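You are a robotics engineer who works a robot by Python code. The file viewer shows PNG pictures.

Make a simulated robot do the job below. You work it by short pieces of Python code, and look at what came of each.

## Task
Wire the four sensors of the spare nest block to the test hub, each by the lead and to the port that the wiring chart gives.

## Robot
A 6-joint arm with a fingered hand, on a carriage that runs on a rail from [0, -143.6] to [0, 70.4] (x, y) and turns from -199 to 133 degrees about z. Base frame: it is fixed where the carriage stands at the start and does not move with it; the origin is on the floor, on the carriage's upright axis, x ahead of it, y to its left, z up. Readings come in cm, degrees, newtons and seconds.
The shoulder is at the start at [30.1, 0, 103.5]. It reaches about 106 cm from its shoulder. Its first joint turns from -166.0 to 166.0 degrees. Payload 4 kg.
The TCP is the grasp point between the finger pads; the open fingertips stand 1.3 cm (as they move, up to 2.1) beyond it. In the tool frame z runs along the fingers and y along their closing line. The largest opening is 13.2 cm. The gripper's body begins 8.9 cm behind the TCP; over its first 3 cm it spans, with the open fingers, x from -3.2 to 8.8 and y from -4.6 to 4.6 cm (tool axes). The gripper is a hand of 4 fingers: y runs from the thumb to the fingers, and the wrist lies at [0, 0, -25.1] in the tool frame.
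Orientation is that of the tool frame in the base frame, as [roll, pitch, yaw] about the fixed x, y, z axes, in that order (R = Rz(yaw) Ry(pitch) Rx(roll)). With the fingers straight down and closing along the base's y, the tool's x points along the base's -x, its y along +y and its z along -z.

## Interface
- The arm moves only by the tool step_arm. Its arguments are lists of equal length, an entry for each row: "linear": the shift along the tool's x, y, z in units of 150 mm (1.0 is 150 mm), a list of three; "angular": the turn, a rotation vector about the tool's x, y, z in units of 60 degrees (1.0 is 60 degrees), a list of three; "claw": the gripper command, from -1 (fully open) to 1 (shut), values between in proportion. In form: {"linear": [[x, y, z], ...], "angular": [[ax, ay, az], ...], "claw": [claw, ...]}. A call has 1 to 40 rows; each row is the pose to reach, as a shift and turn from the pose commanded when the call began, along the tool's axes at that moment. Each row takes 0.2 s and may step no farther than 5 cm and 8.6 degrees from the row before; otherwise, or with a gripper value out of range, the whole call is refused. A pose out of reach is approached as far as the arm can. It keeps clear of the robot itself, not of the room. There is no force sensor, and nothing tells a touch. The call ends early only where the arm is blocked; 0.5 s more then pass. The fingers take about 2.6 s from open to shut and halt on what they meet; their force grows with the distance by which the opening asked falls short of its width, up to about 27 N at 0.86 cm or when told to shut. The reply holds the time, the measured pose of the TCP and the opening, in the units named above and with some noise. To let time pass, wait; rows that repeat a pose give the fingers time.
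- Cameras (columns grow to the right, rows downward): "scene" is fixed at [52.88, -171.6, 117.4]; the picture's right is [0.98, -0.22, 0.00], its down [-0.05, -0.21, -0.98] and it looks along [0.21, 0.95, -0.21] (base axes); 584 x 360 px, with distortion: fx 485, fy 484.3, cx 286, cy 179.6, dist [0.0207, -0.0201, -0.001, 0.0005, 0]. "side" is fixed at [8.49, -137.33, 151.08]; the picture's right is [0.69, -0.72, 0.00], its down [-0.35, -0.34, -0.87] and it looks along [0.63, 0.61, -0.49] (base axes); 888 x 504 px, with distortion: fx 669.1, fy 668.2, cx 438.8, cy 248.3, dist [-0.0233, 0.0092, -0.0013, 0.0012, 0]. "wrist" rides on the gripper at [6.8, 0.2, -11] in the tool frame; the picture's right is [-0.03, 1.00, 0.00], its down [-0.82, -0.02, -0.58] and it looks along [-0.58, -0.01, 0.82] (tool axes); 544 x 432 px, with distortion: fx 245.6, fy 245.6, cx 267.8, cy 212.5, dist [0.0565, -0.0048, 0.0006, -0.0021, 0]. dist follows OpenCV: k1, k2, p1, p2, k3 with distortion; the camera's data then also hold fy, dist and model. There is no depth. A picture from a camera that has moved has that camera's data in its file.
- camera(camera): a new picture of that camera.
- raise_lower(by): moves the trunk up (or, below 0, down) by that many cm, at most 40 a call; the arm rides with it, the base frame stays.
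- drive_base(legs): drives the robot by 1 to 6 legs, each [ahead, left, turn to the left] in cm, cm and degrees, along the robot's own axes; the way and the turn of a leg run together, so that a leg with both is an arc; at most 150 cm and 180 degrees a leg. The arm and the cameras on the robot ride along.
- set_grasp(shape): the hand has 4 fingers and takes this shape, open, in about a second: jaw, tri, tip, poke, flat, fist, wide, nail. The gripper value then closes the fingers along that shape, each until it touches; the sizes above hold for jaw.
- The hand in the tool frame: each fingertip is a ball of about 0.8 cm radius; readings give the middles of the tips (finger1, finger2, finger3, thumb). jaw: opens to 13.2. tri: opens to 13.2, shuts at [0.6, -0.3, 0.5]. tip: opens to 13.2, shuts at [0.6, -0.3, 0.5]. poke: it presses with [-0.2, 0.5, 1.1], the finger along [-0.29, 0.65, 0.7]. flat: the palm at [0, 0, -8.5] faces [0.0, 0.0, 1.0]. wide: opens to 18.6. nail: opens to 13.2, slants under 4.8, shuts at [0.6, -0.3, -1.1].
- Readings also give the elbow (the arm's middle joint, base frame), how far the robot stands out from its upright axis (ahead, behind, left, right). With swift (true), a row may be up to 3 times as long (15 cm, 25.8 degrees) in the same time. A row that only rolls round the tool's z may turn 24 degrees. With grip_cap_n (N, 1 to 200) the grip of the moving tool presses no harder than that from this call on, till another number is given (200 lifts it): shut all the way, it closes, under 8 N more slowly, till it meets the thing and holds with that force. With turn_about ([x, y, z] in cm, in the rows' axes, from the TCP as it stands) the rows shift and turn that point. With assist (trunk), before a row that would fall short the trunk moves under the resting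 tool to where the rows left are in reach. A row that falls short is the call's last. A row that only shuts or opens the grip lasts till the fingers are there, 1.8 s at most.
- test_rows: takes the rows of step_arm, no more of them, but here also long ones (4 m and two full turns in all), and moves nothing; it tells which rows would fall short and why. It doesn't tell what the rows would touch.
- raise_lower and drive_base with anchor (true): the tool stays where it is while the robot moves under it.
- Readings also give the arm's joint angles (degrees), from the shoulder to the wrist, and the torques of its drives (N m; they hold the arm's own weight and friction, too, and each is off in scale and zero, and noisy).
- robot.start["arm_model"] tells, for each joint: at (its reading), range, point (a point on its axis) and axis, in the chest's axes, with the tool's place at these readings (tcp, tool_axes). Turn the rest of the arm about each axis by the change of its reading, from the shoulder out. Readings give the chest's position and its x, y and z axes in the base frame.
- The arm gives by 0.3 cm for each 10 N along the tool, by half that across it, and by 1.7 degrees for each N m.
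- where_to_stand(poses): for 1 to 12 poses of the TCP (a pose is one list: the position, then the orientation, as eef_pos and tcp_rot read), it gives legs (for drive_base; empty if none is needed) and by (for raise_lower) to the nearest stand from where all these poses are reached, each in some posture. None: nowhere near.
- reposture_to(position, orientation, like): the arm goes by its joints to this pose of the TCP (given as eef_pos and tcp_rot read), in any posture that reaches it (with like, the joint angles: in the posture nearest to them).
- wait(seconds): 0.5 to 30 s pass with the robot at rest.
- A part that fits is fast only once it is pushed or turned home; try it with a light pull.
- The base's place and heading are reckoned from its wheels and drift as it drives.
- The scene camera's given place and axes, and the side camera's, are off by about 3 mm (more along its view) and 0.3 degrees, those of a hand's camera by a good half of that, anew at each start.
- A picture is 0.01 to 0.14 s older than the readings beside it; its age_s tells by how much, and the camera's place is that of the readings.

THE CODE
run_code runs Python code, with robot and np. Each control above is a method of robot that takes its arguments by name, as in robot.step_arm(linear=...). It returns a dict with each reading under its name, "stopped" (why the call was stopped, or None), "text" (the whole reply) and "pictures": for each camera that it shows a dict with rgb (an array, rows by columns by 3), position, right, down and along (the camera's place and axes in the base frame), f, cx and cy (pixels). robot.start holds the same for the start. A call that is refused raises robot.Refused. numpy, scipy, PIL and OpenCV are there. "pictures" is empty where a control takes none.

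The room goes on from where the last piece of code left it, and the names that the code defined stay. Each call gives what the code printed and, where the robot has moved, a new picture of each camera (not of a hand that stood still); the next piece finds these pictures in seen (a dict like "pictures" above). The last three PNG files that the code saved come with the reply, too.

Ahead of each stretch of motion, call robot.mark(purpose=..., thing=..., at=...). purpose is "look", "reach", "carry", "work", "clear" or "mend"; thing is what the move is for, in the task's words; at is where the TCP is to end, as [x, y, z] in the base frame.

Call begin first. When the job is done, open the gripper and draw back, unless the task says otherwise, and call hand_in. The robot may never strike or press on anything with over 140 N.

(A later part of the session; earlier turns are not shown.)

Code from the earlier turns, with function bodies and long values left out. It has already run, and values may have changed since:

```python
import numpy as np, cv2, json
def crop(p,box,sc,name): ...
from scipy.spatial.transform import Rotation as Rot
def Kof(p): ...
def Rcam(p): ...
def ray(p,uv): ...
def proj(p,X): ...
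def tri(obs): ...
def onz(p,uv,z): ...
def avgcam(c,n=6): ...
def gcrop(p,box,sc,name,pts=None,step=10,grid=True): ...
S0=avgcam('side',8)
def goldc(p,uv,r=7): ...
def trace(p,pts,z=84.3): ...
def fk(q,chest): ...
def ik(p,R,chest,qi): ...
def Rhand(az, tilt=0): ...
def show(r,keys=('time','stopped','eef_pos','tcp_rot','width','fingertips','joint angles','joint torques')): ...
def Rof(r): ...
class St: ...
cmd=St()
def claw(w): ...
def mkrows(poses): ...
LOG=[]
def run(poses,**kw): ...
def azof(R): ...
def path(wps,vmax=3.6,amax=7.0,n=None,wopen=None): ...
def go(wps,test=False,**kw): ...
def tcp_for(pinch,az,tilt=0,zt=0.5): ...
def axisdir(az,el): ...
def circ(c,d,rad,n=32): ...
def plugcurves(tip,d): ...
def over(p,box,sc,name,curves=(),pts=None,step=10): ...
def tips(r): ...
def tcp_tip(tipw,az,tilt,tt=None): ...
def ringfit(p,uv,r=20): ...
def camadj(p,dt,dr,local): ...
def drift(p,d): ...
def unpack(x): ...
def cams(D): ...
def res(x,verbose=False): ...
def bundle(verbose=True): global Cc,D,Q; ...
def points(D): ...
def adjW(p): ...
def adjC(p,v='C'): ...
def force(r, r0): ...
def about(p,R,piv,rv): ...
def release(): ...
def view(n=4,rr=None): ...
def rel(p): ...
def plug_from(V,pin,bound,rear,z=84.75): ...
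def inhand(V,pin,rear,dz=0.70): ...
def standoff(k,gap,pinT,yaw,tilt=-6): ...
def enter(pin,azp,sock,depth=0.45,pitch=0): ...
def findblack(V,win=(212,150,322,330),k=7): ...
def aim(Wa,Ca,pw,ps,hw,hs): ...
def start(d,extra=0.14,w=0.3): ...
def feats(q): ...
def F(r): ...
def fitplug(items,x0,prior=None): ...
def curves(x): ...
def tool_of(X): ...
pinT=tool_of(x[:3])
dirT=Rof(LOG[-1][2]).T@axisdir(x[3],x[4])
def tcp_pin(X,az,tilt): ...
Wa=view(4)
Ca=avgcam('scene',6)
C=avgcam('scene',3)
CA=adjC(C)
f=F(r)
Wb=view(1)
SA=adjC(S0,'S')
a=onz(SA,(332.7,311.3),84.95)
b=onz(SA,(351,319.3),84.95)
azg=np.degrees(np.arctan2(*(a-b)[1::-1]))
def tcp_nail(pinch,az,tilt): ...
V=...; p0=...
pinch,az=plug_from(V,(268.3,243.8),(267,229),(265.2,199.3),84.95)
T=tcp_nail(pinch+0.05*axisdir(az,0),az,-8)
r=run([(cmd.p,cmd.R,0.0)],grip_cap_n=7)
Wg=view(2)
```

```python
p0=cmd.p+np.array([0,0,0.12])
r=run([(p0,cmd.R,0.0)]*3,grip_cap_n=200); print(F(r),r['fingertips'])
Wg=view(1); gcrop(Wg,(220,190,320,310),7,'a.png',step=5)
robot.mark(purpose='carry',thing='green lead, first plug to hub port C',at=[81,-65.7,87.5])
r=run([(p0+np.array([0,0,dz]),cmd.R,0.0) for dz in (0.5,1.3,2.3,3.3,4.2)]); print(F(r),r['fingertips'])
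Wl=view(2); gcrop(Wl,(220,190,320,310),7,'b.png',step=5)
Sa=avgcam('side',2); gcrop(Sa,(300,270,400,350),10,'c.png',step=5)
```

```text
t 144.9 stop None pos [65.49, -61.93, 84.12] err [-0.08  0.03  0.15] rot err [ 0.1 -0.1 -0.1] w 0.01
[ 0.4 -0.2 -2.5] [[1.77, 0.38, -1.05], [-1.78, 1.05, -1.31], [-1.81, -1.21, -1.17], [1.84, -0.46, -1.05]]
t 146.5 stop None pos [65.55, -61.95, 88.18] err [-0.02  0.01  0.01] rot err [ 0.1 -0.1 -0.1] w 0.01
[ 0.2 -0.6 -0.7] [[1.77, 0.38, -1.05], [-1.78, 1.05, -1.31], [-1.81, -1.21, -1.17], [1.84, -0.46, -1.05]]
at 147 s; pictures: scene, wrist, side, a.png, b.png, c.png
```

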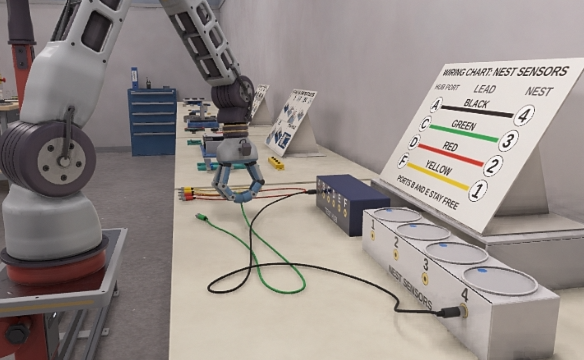

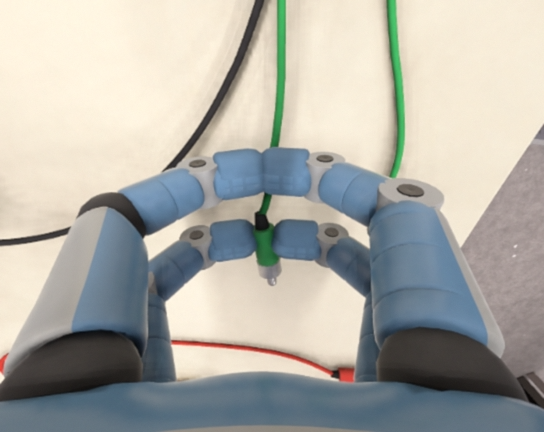

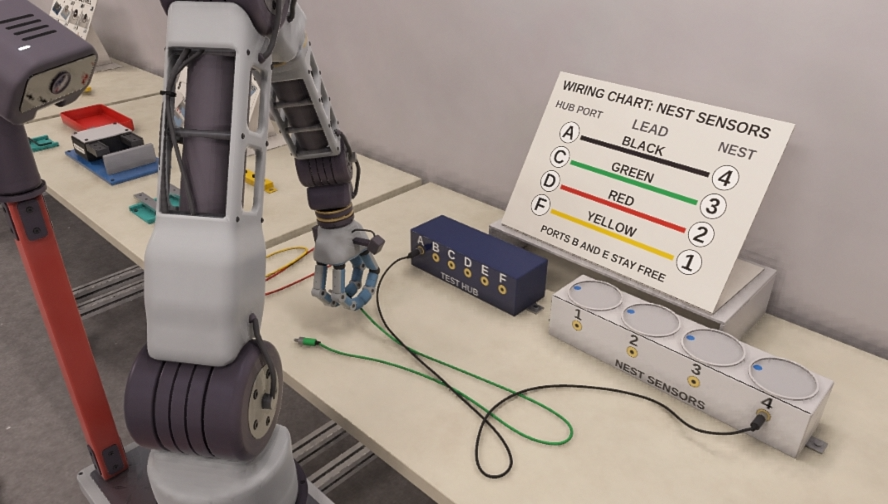

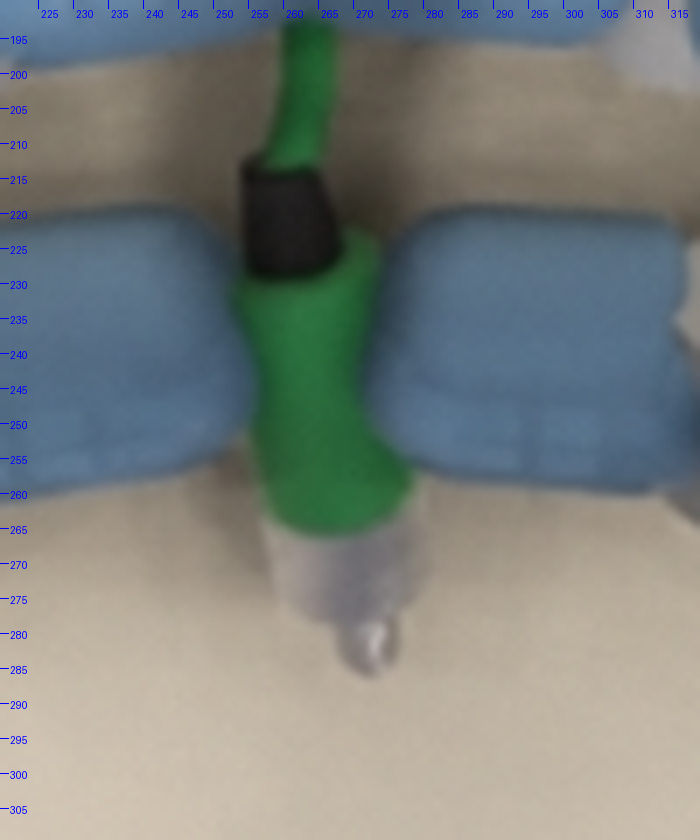

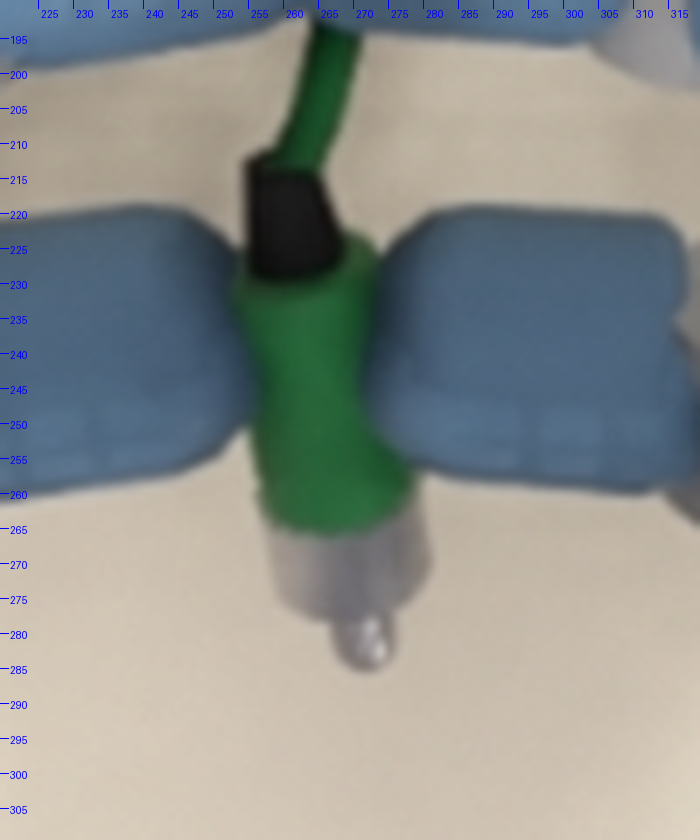

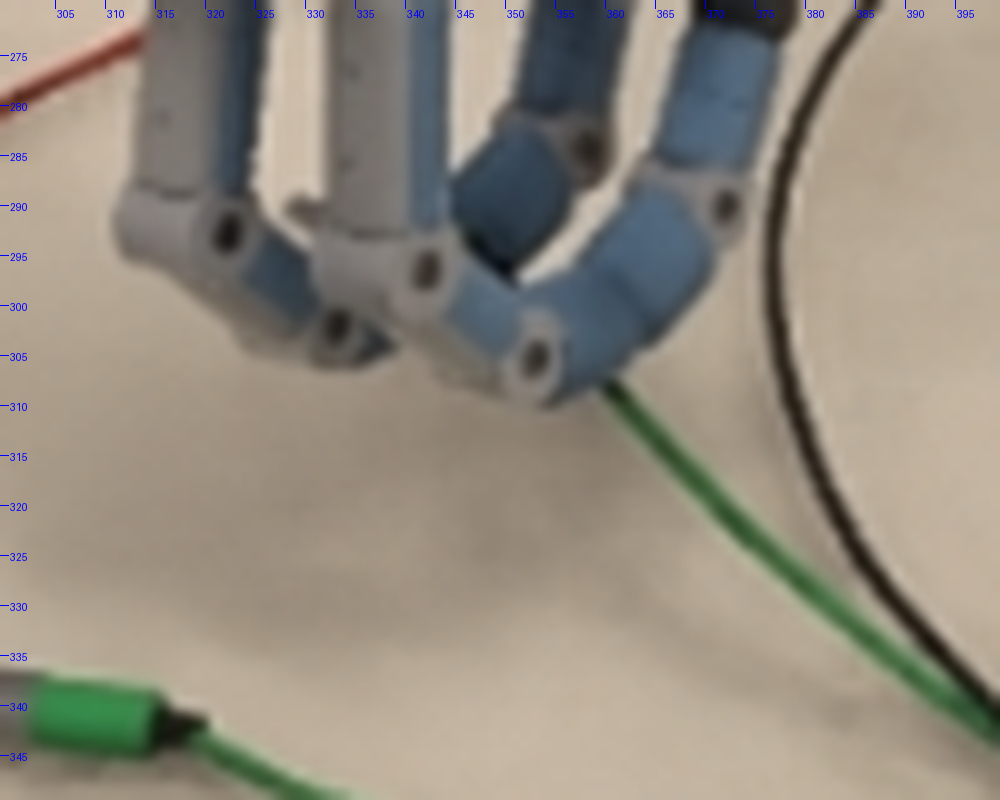

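```python
SA=adjC(Sa,'S')
items=[(Wl,'pin',(271.4,281.3),.5),(Wl,'tailc',(259.8,212.6),.6),(Wl,'bound',(267.3,266),.4),(Wl,'front',(270,278.2),.6),(Wl,'rear',(262,231.5),.7),(SA,'pin',(329.6,290.4),.4)]
x=fitplug(items,np.r_[cmd.p+[-.9,4.4,1],108,0])
over(Wl,(220,190,320,310),7,'a.png',curves(x),step=5); over(SA,(310,275,370,315),16,'b.png',curves(x),step=5)
def inhand2(x):
    global pinT,dirT
    pinT=tool_of(x[:3]); dirT=Rof(LOG[-1][2]).T@axisdir(x[3],x[4]); d=Rhand(0,0)@dirT
    print('pinT',pinT.round(2),'yaw/pitch for an upright hand',np.degrees([np.arctan2(d[1],d[0]),np.arcsin(d[2])]).round(1),'axis at pinch',(pinT-dirT*(pinT[0]+1.8)/dirT[0]).round(2),'s',round(.24+(pinT[0]+1.8)/dirT[0],2))
inhand2(x)
```

```text
pin [ 64.43 -57.35  89.44] az 106.8 pitch 0.6 res [-0.2 -1.3  0.1  0.4  1.2  2.2  0.2 -1.2 -1.2]
pinT [-4.51  0.19 -1.85] yaw/pitch for an upright hand [6.3 8.4] axis at pinch [-1.8  -0.11 -1.45] s 3.0
at 147 s; pictures: a.png, b.png
```

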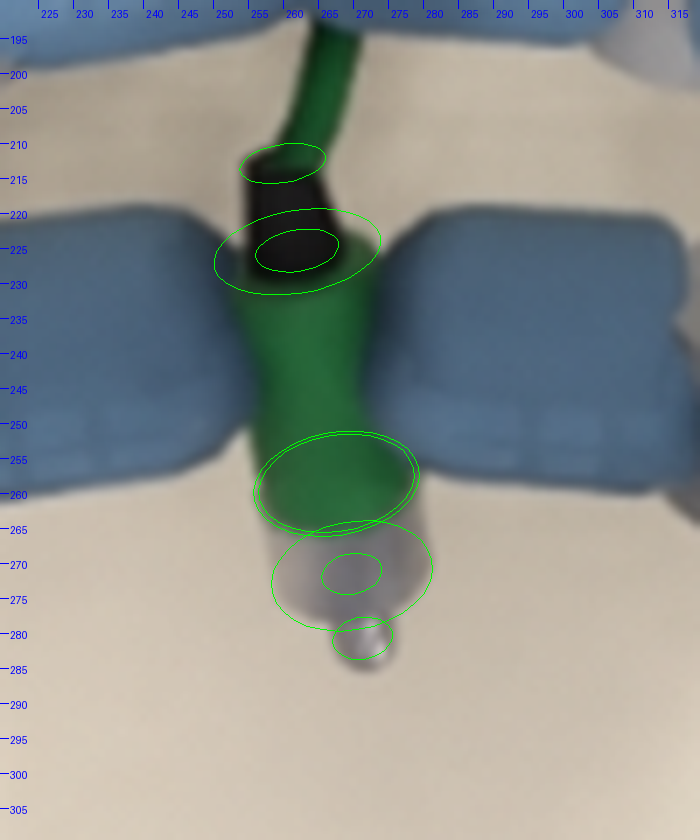

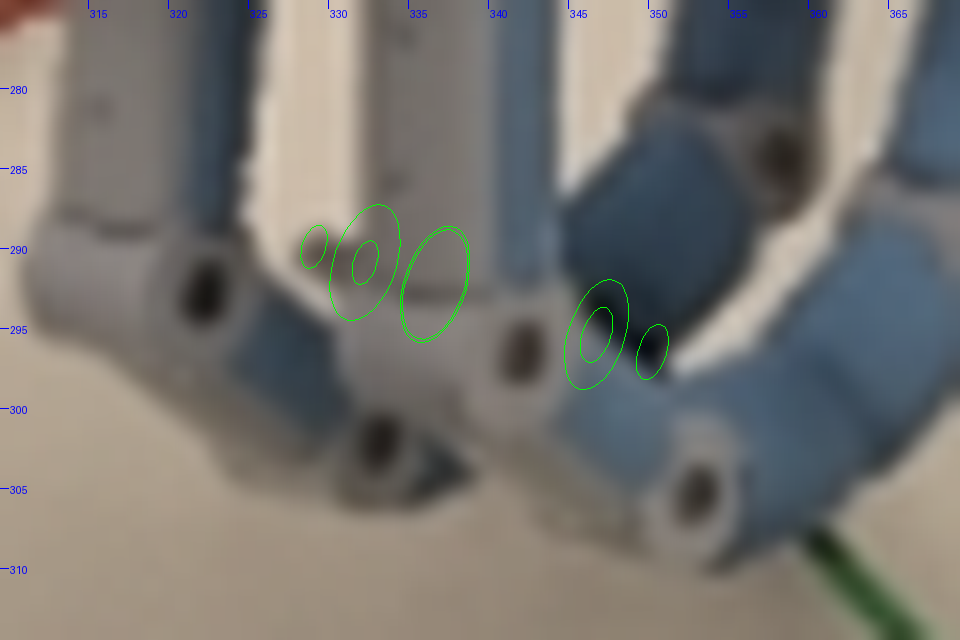

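```python
def pre(k,gap,az,tilt):
    G=tcp_pin(Q[k]+[-.24-gap,0,0],az,tilt); d=Rhand(az,tilt)@dirT
    return G,np.r_[Q[k]+[-.24-gap,0,0],np.degrees([np.arctan2(d[1],d[0]),np.arcsin(d[2])])]
def look3(k,x0=None):
    global Wa,Ca,CA,Sa,SA
    Wa=view(4); Ca=avgcam('scene',10); CA=adjC(Ca); Sa=avgcam('side',5); SA=adjC(Sa,'S'); cv=curves(x0) if x0 is not None else []
    gcrop(Wa,(225,200,315,320),8,'a.png',step=5)
    u,v=proj(CA,Q[k]).round().astype(int); s=1 if k.isalpha() else 1.5; box=(u-int(26*s),v-int(12*s),u+int(12*s),v+int(12*s)); gcrop(CA,box,int(28/s),'b.png',step=2,pts=proj(CA,np.array([Q[k]]+([x0[:3]] if x0 is not None else []))))
    u,v=proj(SA,Q[k]).round().astype(int); over(SA,(u-35,v-20,u+20,v+30),16,'c.png',cv,step=5)
    if x0 is not None: print('predicted in wrist: pin',proj(Wa,x0[:3]).round(1),'socket',proj(Wa,Q[k]).round(1))
G,x0=pre('C',0.7,-5,-8); print(G,x0)
wps=[(69.5,-64,90,55,-8,0),(G[0]-4,G[1],G[2]+.7,0,-8,0),(G[0]-1.5,G[1],G[2],-5,-8,0),(*G,-5,-8,0)]
r=go(wps,vmax=2.2); r0=r; print(F(r),r['fingertips'])
look3('C',x0)
```

```text
[ 80.31234155 -65.48587549  87.51154188] [ 84.95827731 -65.70659023  88.76930912   1.23506584   0.49526252]
t 151.0 stop None pos [80.12, -65.61, 87.5] err [-0.19 -0.12 -0.01] rot err [ 0.1  0.2 -0.1] w 0.01
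[-0.2  0.5 -0.3] [[1.77, 0.38, -1.05], [-1.78, 1.05, -1.31], [-1.81, -1.21, -1.17], [1.84, -0.46, -1.05]]
predicted in wrist: pin [271.6 280.7] socket [273.4 293.2]
at 151 s; pictures: scene, wrist, side, a.png, b.png, c.png
```

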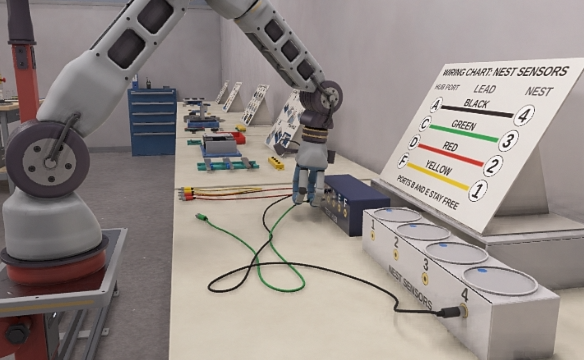

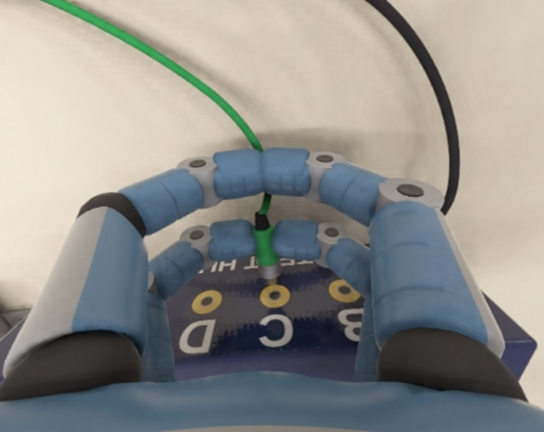

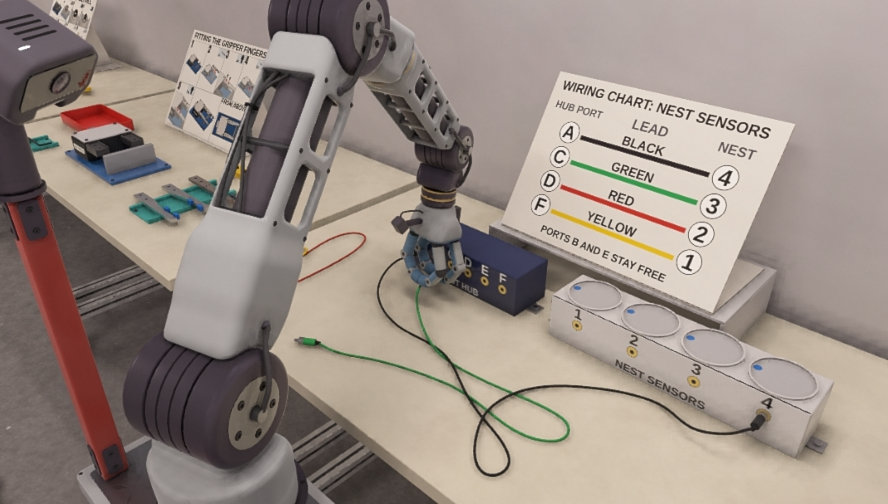

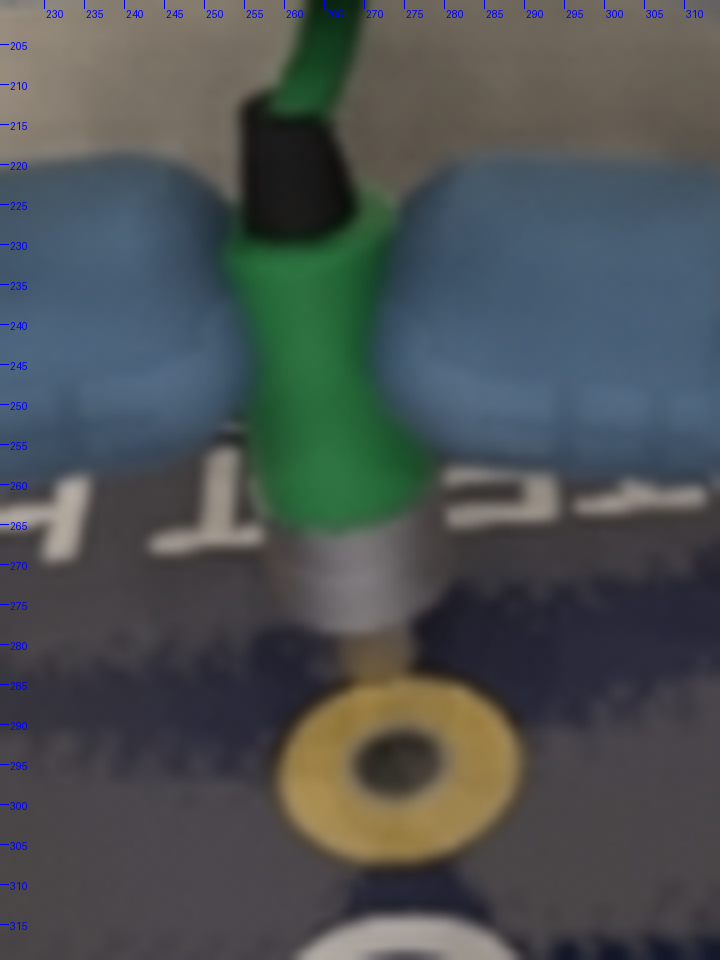

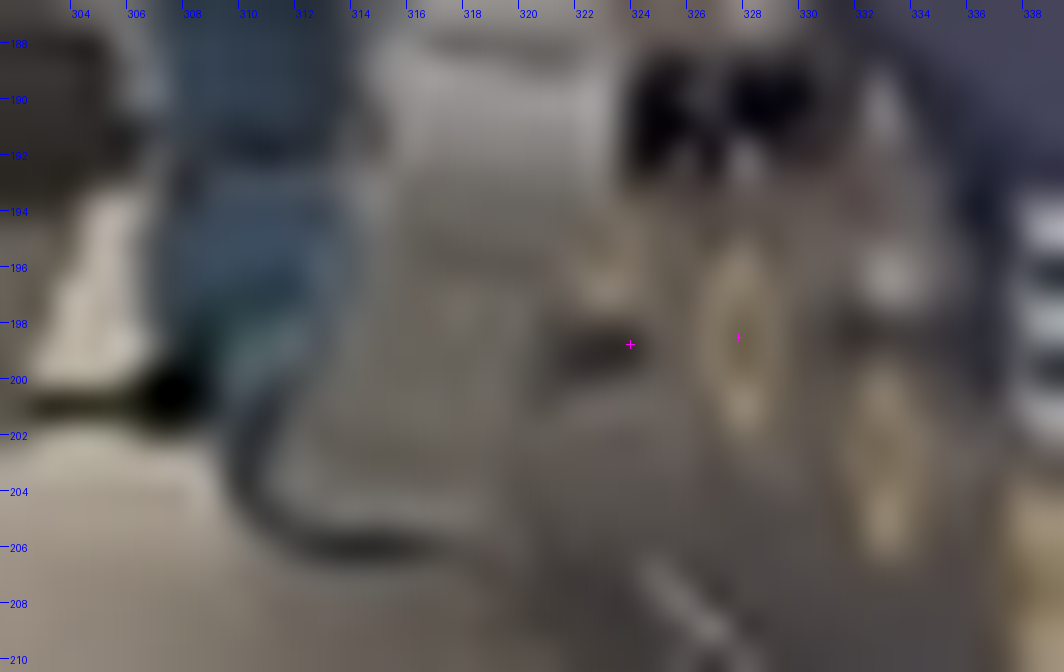

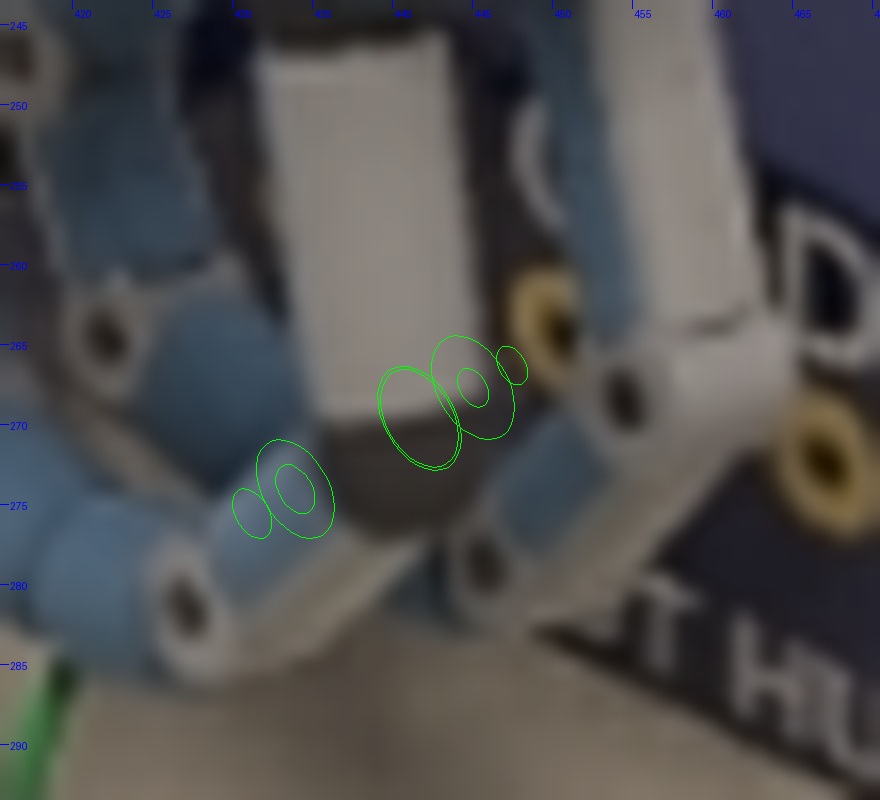

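```python
d=aim(Wa,Ca,(271.7,281.1),(323.7,199.0),(274.3,294.8),proj(CA,Q['C']))
Xt,_=tri([(Wa,(259.8,212.6)),(CA,(306.6,200.6))]); Xp,_=tri([(Wa,(271.7,281.1)),(CA,(323.7,199.0))]); dd=Xp-Xt; print(np.degrees([np.arctan2(dd[1],dd[0]),np.arcsin(dd[2]/np.linalg.norm(dd))]),np.linalg.norm(dd))
robot.mark(purpose='work',thing='green lead, press first plug into hub port C',at=[82.2,-65.5,87.6])
r=start(d,extra=0.32,w=0.0); print(F(r))
Wb=view(2); gcrop(Wb,(225,200,315,320),8,'a.png',step=5)
```

```text
pin [ 84.92 -65.7   88.76] socket [ 85.94 -65.66  88.79] d [1.02 0.04 0.03] [array([-0., -1.]), array([ 0.2, -0.2])] [array([-0. , -0.8]), array([ 0.1, -0.1])]
[1.78350538 1.98779746] 4.226361929118733
t 152.0 stop None pos [81.35, -65.46, 87.56] err [-0.31 -0.02  0.02] rot err [-0.1  0.3 -0.1] w 0.01
F [ 5.2 -0.8  0.4] [[1.77, 0.38, -1.05], [-1.78, 1.05, -1.31], [-1.81, -1.21, -1.17], [1.84, -0.46, -1.05]]
[ 5.  -0.3 -0.5]
at 152 s; pictures: scene, wrist, side, a.png
```

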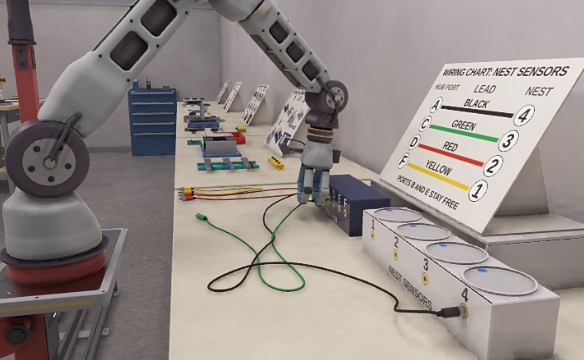

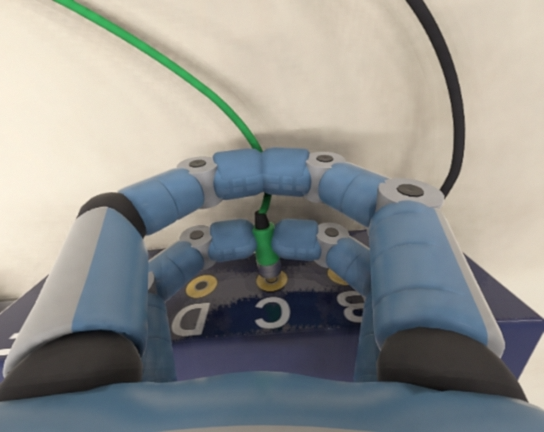

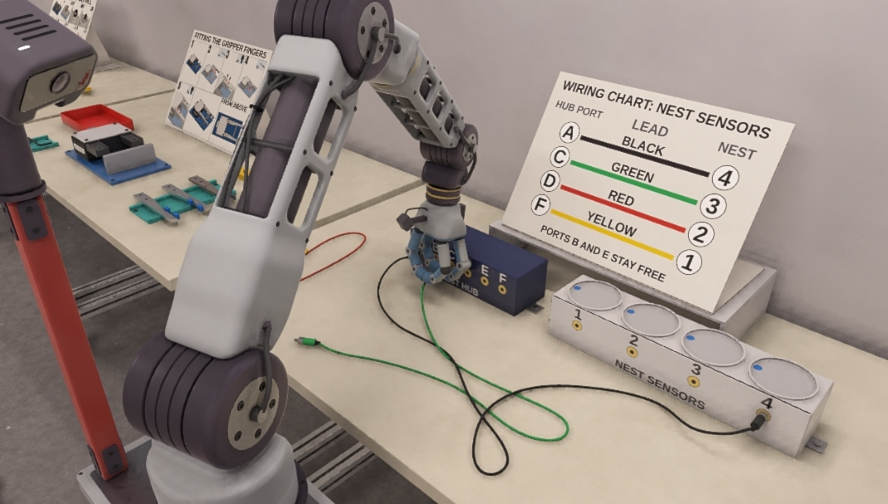

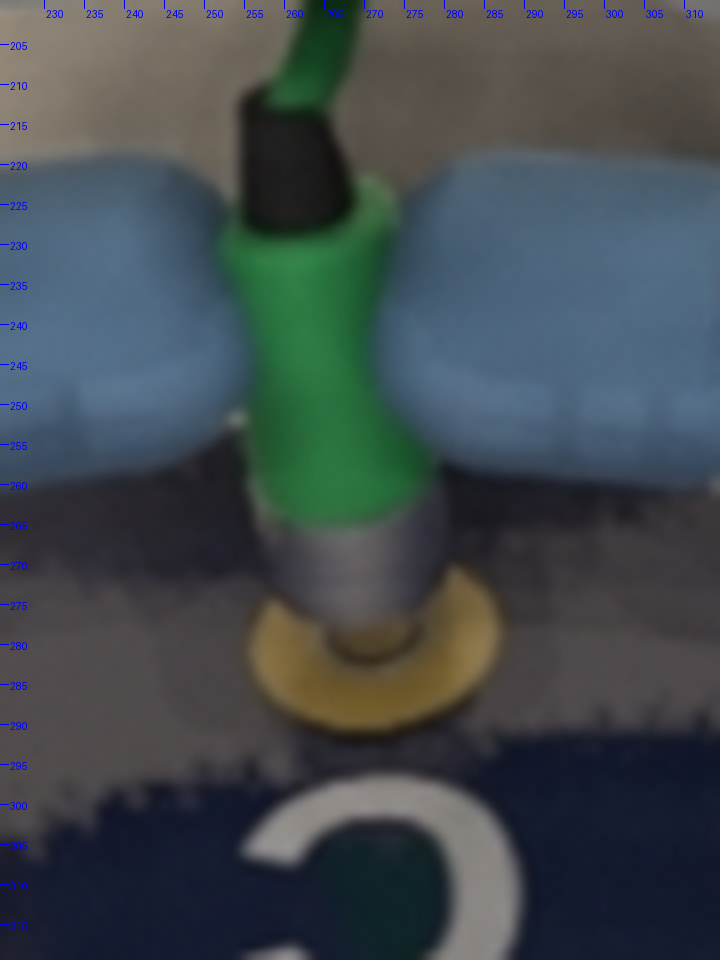

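```python
def pinchw(): return cmd.p+cmd.R@np.array([-1.8,0,-1.45])
def press(dx,dy=0,dz=0,daz=0,dt=0,n=6,Rf=None):
    piv=pinchw(); p0=cmd.p.copy(); R0=cmd.R.copy(); P_=[]
    for i in range(1,n+1):
        f=i/n; g=min(1,f*2); R=Rot.from_euler('z',daz*g,degrees=True).as_matrix()@Rot.from_euler('y',-dt*g,degrees=True).as_matrix()@R0
        P_.append((piv+R@(R0.T@(p0-piv))+np.array([dx*f,dy*g,dz*g]),R,0.0))
    r=run(P_); cmd.az+=daz; cmd.tilt+=dt; print('F',F(r),r['fingertips']); return r
r=press(1.1,0.08,0.1,3,1)
Wb=view(2); gcrop(Wb,(225,200,315,320),8,'a.png',step=5)
```

```text
t 153.5 stop None pos [82.26, -65.41, 87.72] err [-0.51  0.06  0.11] rot err [-0.2  0.4 -0.3] w 0.01
F [15.3 -0.3 -1.9] [[1.77, 0.38, -1.05], [-1.78, 1.05, -1.31], [-1.81, -1.21, -1.17], [1.84, -0.46, -1.05]]
at 154 s; pictures: scene, wrist, side, a.png
```

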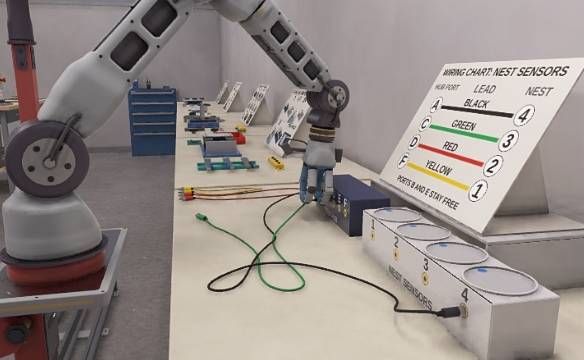

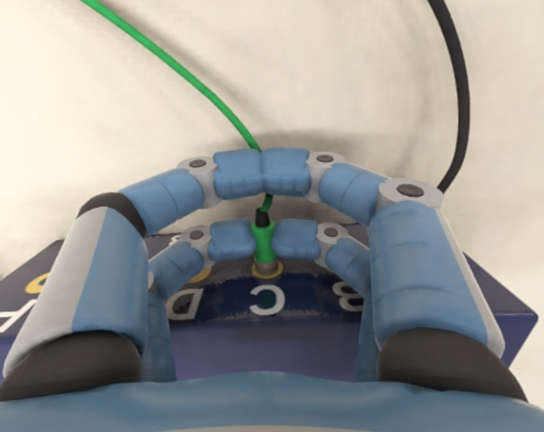

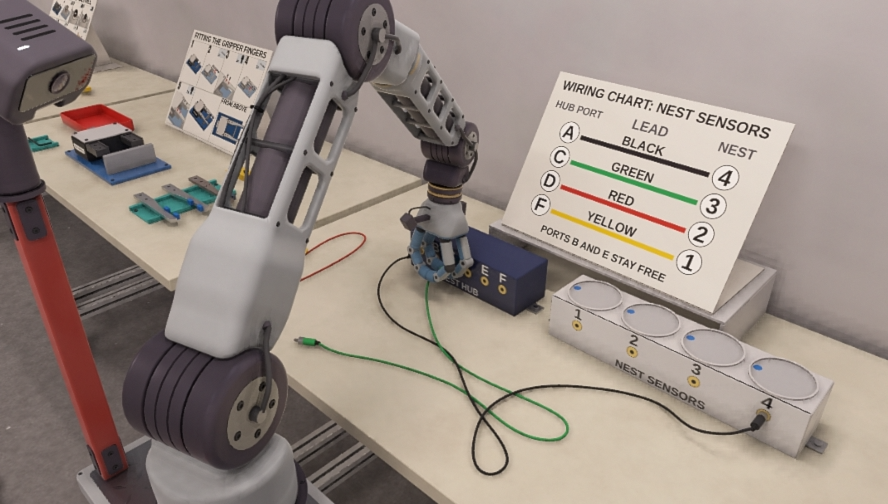

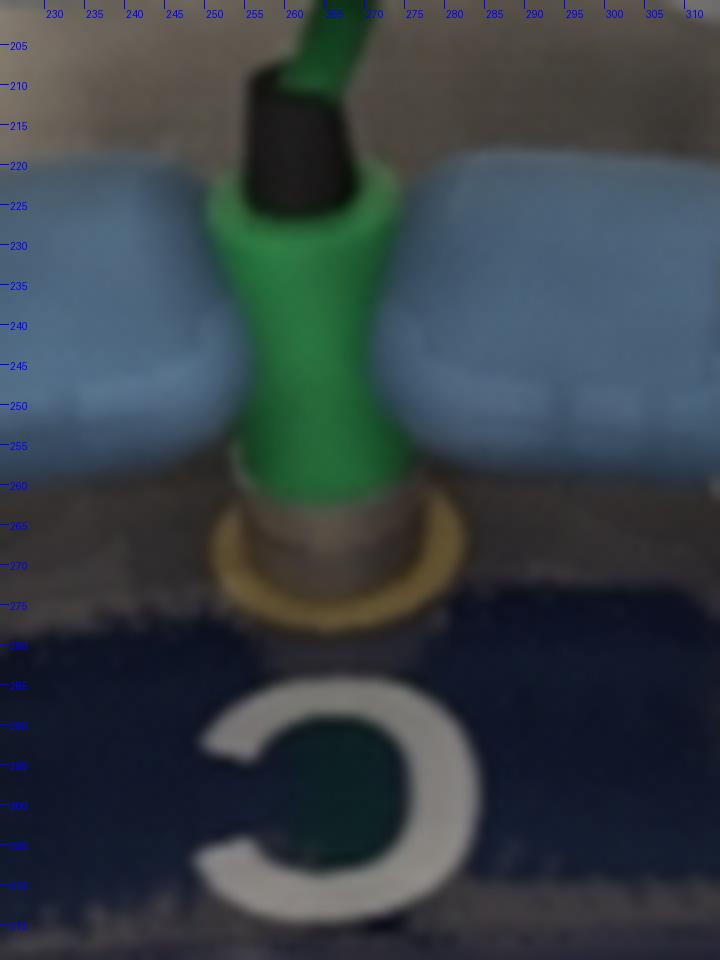

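```python
def pull(k,dx=-0.86):
    robot.mark(purpose='work',thing=k,at=[float(v) for v in (cmd.p+[dx,0,0]).round(1)])
    p0=cmd.p.copy(); r=run([(p0+np.array([dx,0,0])*f,cmd.R,0.0) for f in (.4,.75,1)]); f=F(r); print('pull F',f); return f
f=pull('green lead, light pull on the plug in hub port C')
Wb=view(2); gcrop(Wb,(225,200,315,320),6,'a.png',step=5)
Sa=avgcam('side',4); SA=adjC(Sa,'S'); gcrop(Sa,(285,325,345,360),16,'b.png',step=5)
a=onz(SA,(297.3,339.3),84.95); b=onz(SA,(319.3,341.8),84.95); azg=np.degrees(np.arctan2(*(a-b)[1::-1])); pinch=b+1.65*axisdir(azg,0); print(a,b,azg,pinch)
ch=np.array(r['chest position']);print(ch)
for az_,t_ in [(azg,-8),(azg-8,-8),(azg,-10)]:
    for z in (83.85,87):
        H=tcp_nail(pinch,az_,t_);H[2]=z; print(round(az_),t_,z,ik(H,Rhand(az_,t_),ch,[-35,20,0,135,-10,30,-160])[0].round(0))
```

```text
t 154.3 stop None pos [81.9, -65.49, 87.7] err [-0.01 -0.02  0.09] rot err [ 0.  -0.  -0.2] w 0.01
pull F [-1.7  0.9  0. ]
[ 55.62717492 -59.67194055  84.95      ] [ 57.72684566 -62.80115068  84.95      ] 123.86124180092118 [ 56.80749286 -61.4310082   84.95      ]
[ 30.09 -82.7  103.44]
124 -8 83.85 [ -41.   18.    0.  141.  -20.   23. -154.]
124 -8 87 [ -41.   14.    0.  140.  -17.   29. -158.]
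116 -8 83.85 [ -41.   19.    0.  140.  -19.   24. -147.]
116 -8 87 [ -41.   14.    0.  139.  -16.   30. -151.]
124 -10 83.85 [ -42.   19.    0.  140.  -25.   24. -149.]
124 -10 87 [ -42.   14.    0.  140.  -20.   30. -153.]
at 154 s; pictures: scene, wrist, side, a.png, b.png
```

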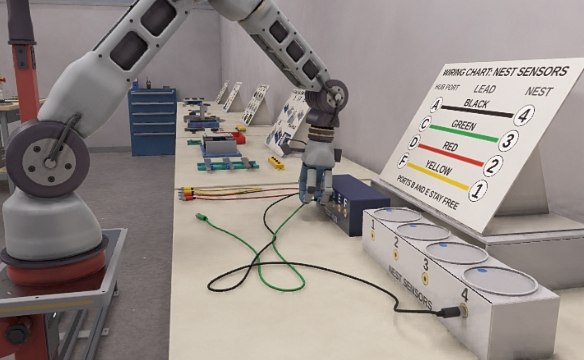

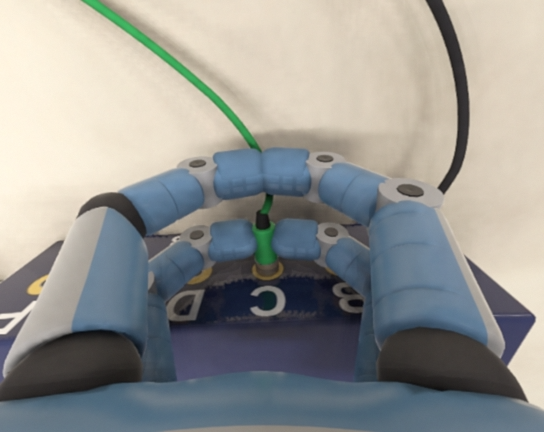

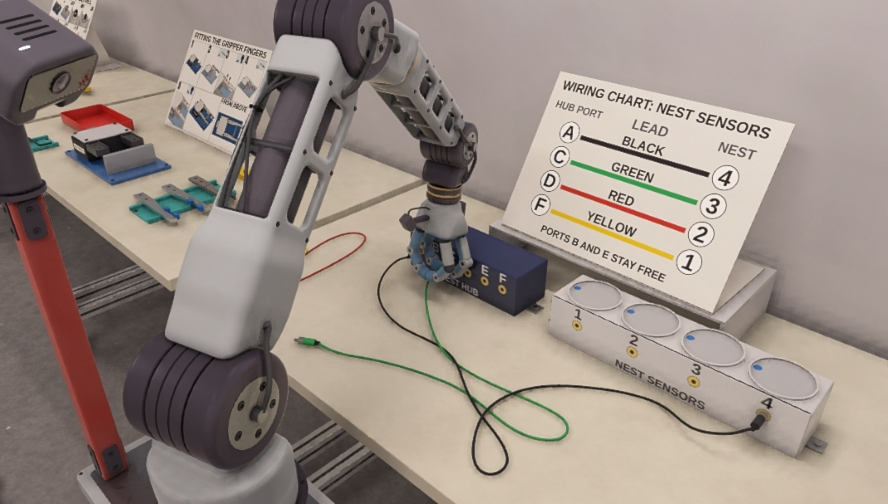

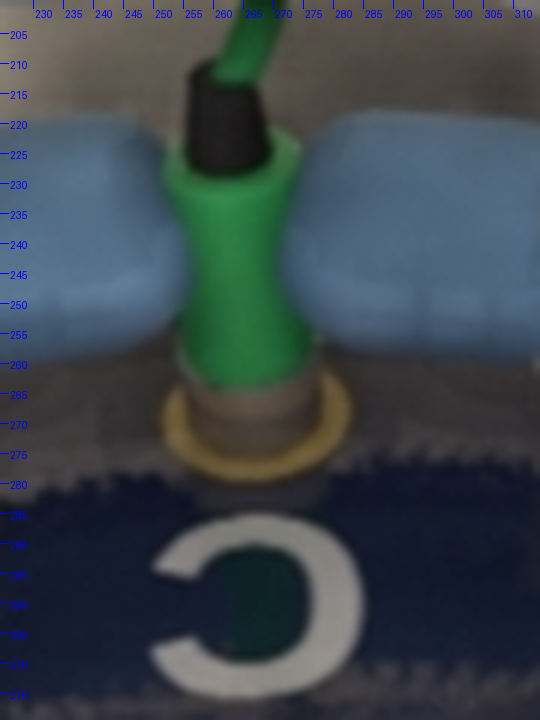

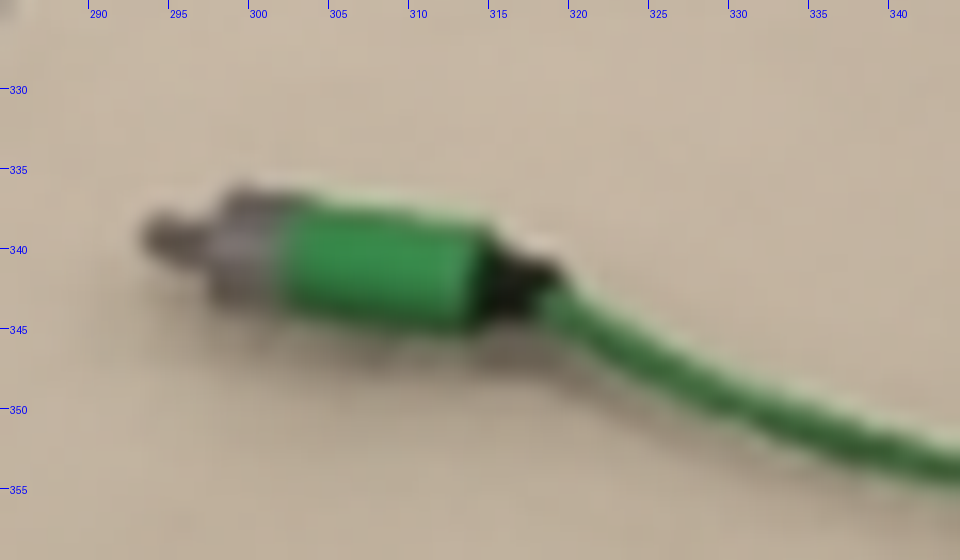

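```python
r=run([(cmd.p+[-0.1,0,0],cmd.R,0.0)]); f=F(r); print(f)
def release(thing):
    robot.mark(purpose='clear',thing=thing,at=[float(v) for v in (cmd.p+[-.4,0,3]).round(1)])
    p0=cmd.p+np.array([0.15,0,0]); return run([(p0,cmd.R,0.0),(p0,cmd.R,2.0)])
if f[0]<-2:
    release('green lead, plug in hub port C')
    a=onz(SA,(294.8,339.3),84.95); b=onz(SA,(319,342.3),84.95); azg=np.degrees(np.arctan2(*(a-b)[1::-1])); pinch=b+1.65*axisdir(azg,0); H=tcp_nail(pinch,azg,-8)
    robot.mark(purpose='reach',thing='green lead, second plug',at=[float(H[0]),float(H[1]),83.9])
    wps=[(cmd.p[0]-.4,cmd.p[1],90.3,cmd.az,-7,2.0),(71,-64,91.5,55,-8,2.0),(H[0],H[1],87.0,azg,-8,2.0)]
    poses,_=path(wps); t=robot.test_rows(**mkrows(poses+[(np.r_[H[:2],83.85],poses[-1][1],2.0)])); print(t['text'])
    if 'every row' in t['text']:
        r=go(wps); show(r)
        V=view(3); gcrop(V,(190,150,350,290),7,'b.png',step=5)
```

```text
t 154.7 stop None pos [81.86, -65.52, 87.72] err [ 0.05 -0.05  0.11] rot err [ 0.   0.1 -0.1] w 0.01
[-4.9  0.7  0.2]
t 156.0 stop None pos [81.85, -65.51, 87.72] err [-0.11 -0.04  0.11] rot err [ 0.   0.1 -0.1] w 2.0
every row is in reach
fingertips at the last pose, as now bent (base frame): [[57.2, -65.5, 85.3], [55.2, -62.5, 84.8], [58.3, -60.6, 84.8], [60.2, -63.6, 85.3]]
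t 161.3 stop None pos [57.69, -63.28, 87.13] err [-0.16 -0.17  0.13] rot err [-0.1 -0.1  0. ] w 1.98
time : 161.3
stopped : None
eef_pos : [57.69, -63.28, 87.13]
tcp_rot : [-180.0, -8.1, -57.0]
width : 1.98
fingertips : [[1.78, 1.79, -1.07], [-1.72, 1.84, -1.09], [-1.77, -1.79, -1.08], [1.77, -1.74, -1.13]]
joint angles : [-41.2, 13.4, 0.0, 139.9, -16.7, 28.9, -157.1]
joint torques : [0.4, -9.52, 0.46, -4.45, -0.11, -0.01, 0.0]
at 161 s; pictures: scene, wrist, side, b.png
```

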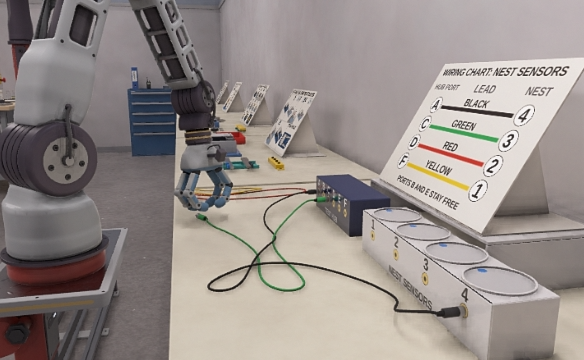

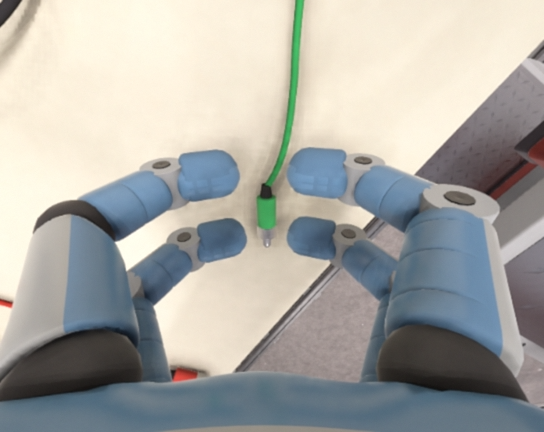

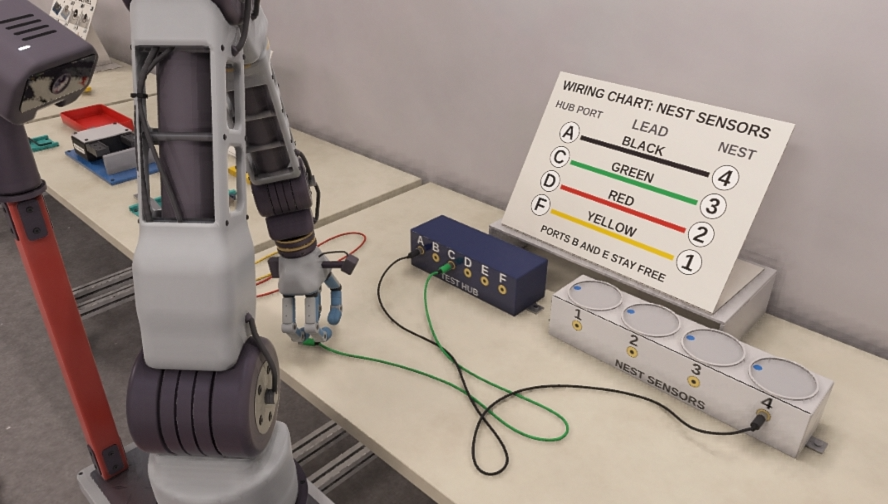

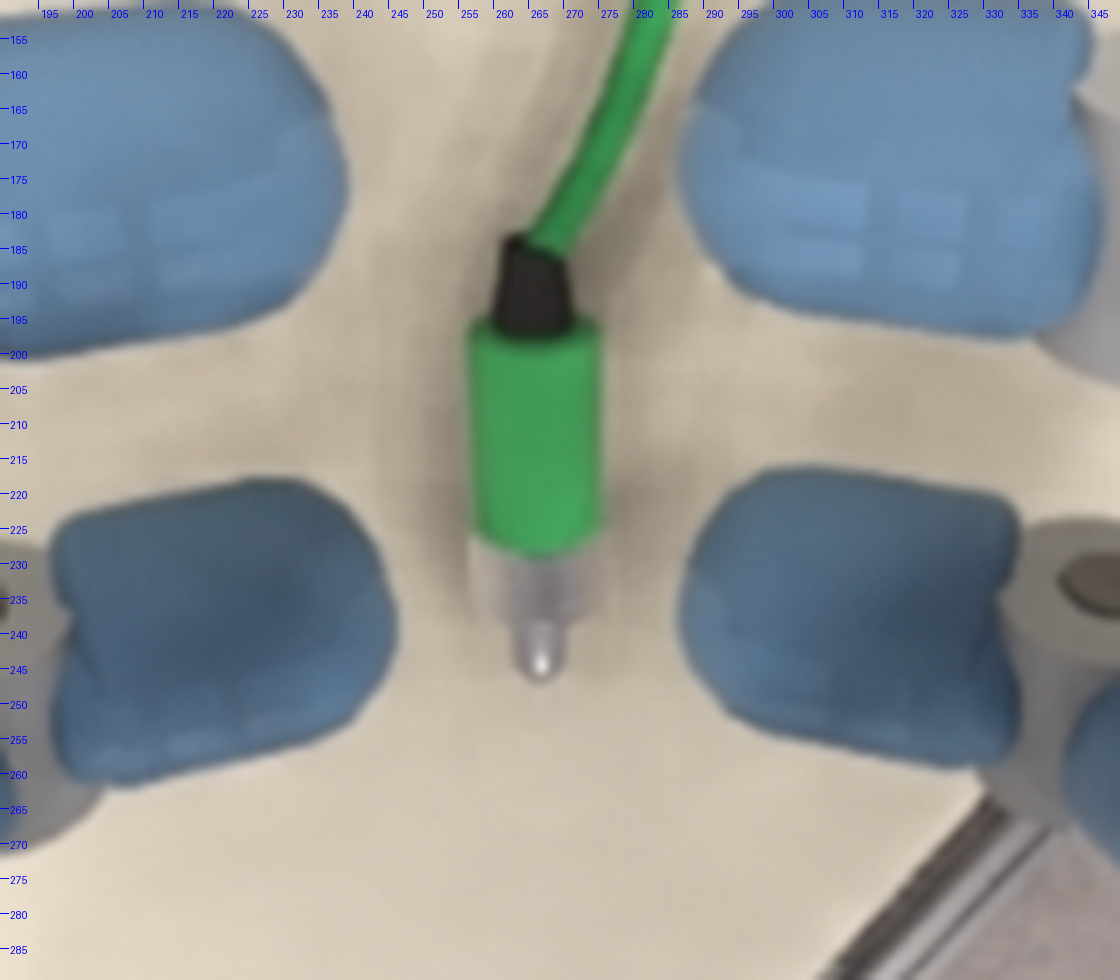

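```python
def grip_lift(thing,dest,lift=(0.5,1.3,2.3,3.3,4.2)):
    global Wl,Sa,SA,Ca,CA
    r=run([(cmd.p,cmd.R,0.0)],grip_cap_n=7); print(F(r),r['fingertips'])
    p0=cmd.p+np.array([0,0,0.12])
    r=run([(p0,cmd.R,0.0)]*3,grip_cap_n=200); print(F(r),r['fingertips'])
    ft=r['fingertips']; gap=ft[1][1]-ft[2][1]
    if 1.9<gap<2.7:
        robot.mark(purpose='carry',thing=thing,at=dest)
        r=run([(p0+np.array([0,0,dz]),cmd.R,0.0) for dz in lift]); print(F(r),r['fingertips'])
    Wl=view(3); gcrop(Wl,(220,190,320,310),7,'a.png',step=5)
    Sa=avgcam('side',4); SA=adjC(Sa,'S'); u,v=proj(SA,pinchw()).round().astype(int); gcrop(Sa,(u-35,v-25,u+35,v+25),14,'b.png',step=5)
    Ca=avgcam('scene',8); CA=adjC(Ca); u,v=proj(CA,pinchw()).round().astype(int); gcrop(Ca,(u-28,v-16,u+28,v+16),20,'c.png',step=2)
    return r
pinch,az=plug_from(V,(266.5,243.6),(266.5,228.8),(265.7,199.3),84.95)
T=tcp_nail(pinch,az,-8); T[2]=83.85
r=go([(T[0],T[1],85.0,az,-8,2.0),(*T,az,-8,2.0)],vmax=1.2); f=F(r); print(f)
if -7<f[2]<-1.2: r=grip_lift('green lead, second plug to nest sensor 3',[81,-112.5,87.6])
```

```text
pin-bound 1.53 body 2.03 az 122.1 pinch [ 56.8  -61.56  84.95]
t 162.6 stop None pos [58.01, -63.23, 83.95] err [ 0.1  -0.03  0.1 ] rot err [ 0.1 -0.1 -0.2] w 2.01
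[ 0.1 -0.  -4.9]
t 164.4 stop None pos [58.01, -63.27, 83.93] err [ 0.1  -0.07  0.08] rot err [ 0.1 -0.1 -0.2] w 0.0
[ 0.4 -0.  -5.1] [[1.77, 0.58, -0.84], [-1.81, 1.27, -1.09], [-1.79, -1.33, -1.1], [1.81, -0.51, -0.93]]
t 165.2 stop None pos [58.0, -63.27, 84.0] err [ 0.09 -0.07  0.03] rot err [ 0.1 -0.1 -0.2] w 0.0
[ 0.3 -0.2 -3.3] [[1.8, 0.3, -1.0], [-1.83, 0.92, -1.27], [-1.82, -1.25, -1.23], [1.81, -0.34, -0.99]]
t 166.7 stop None pos [57.87, -63.25, 88.25] err [-0.04 -0.05  0.08] rot err [ 0.1 -0.1 -0.2] w 0.0
[-0.2 -0.1 -0.9] [[1.8, 0.3, -1.0], [-1.83, 0.92, -1.27], [-1.82, -1.25, -1.23], [1.81, -0.34, -0.99]]
at 167 s; pictures: scene, wrist, side, a.png, b.png, c.png
```

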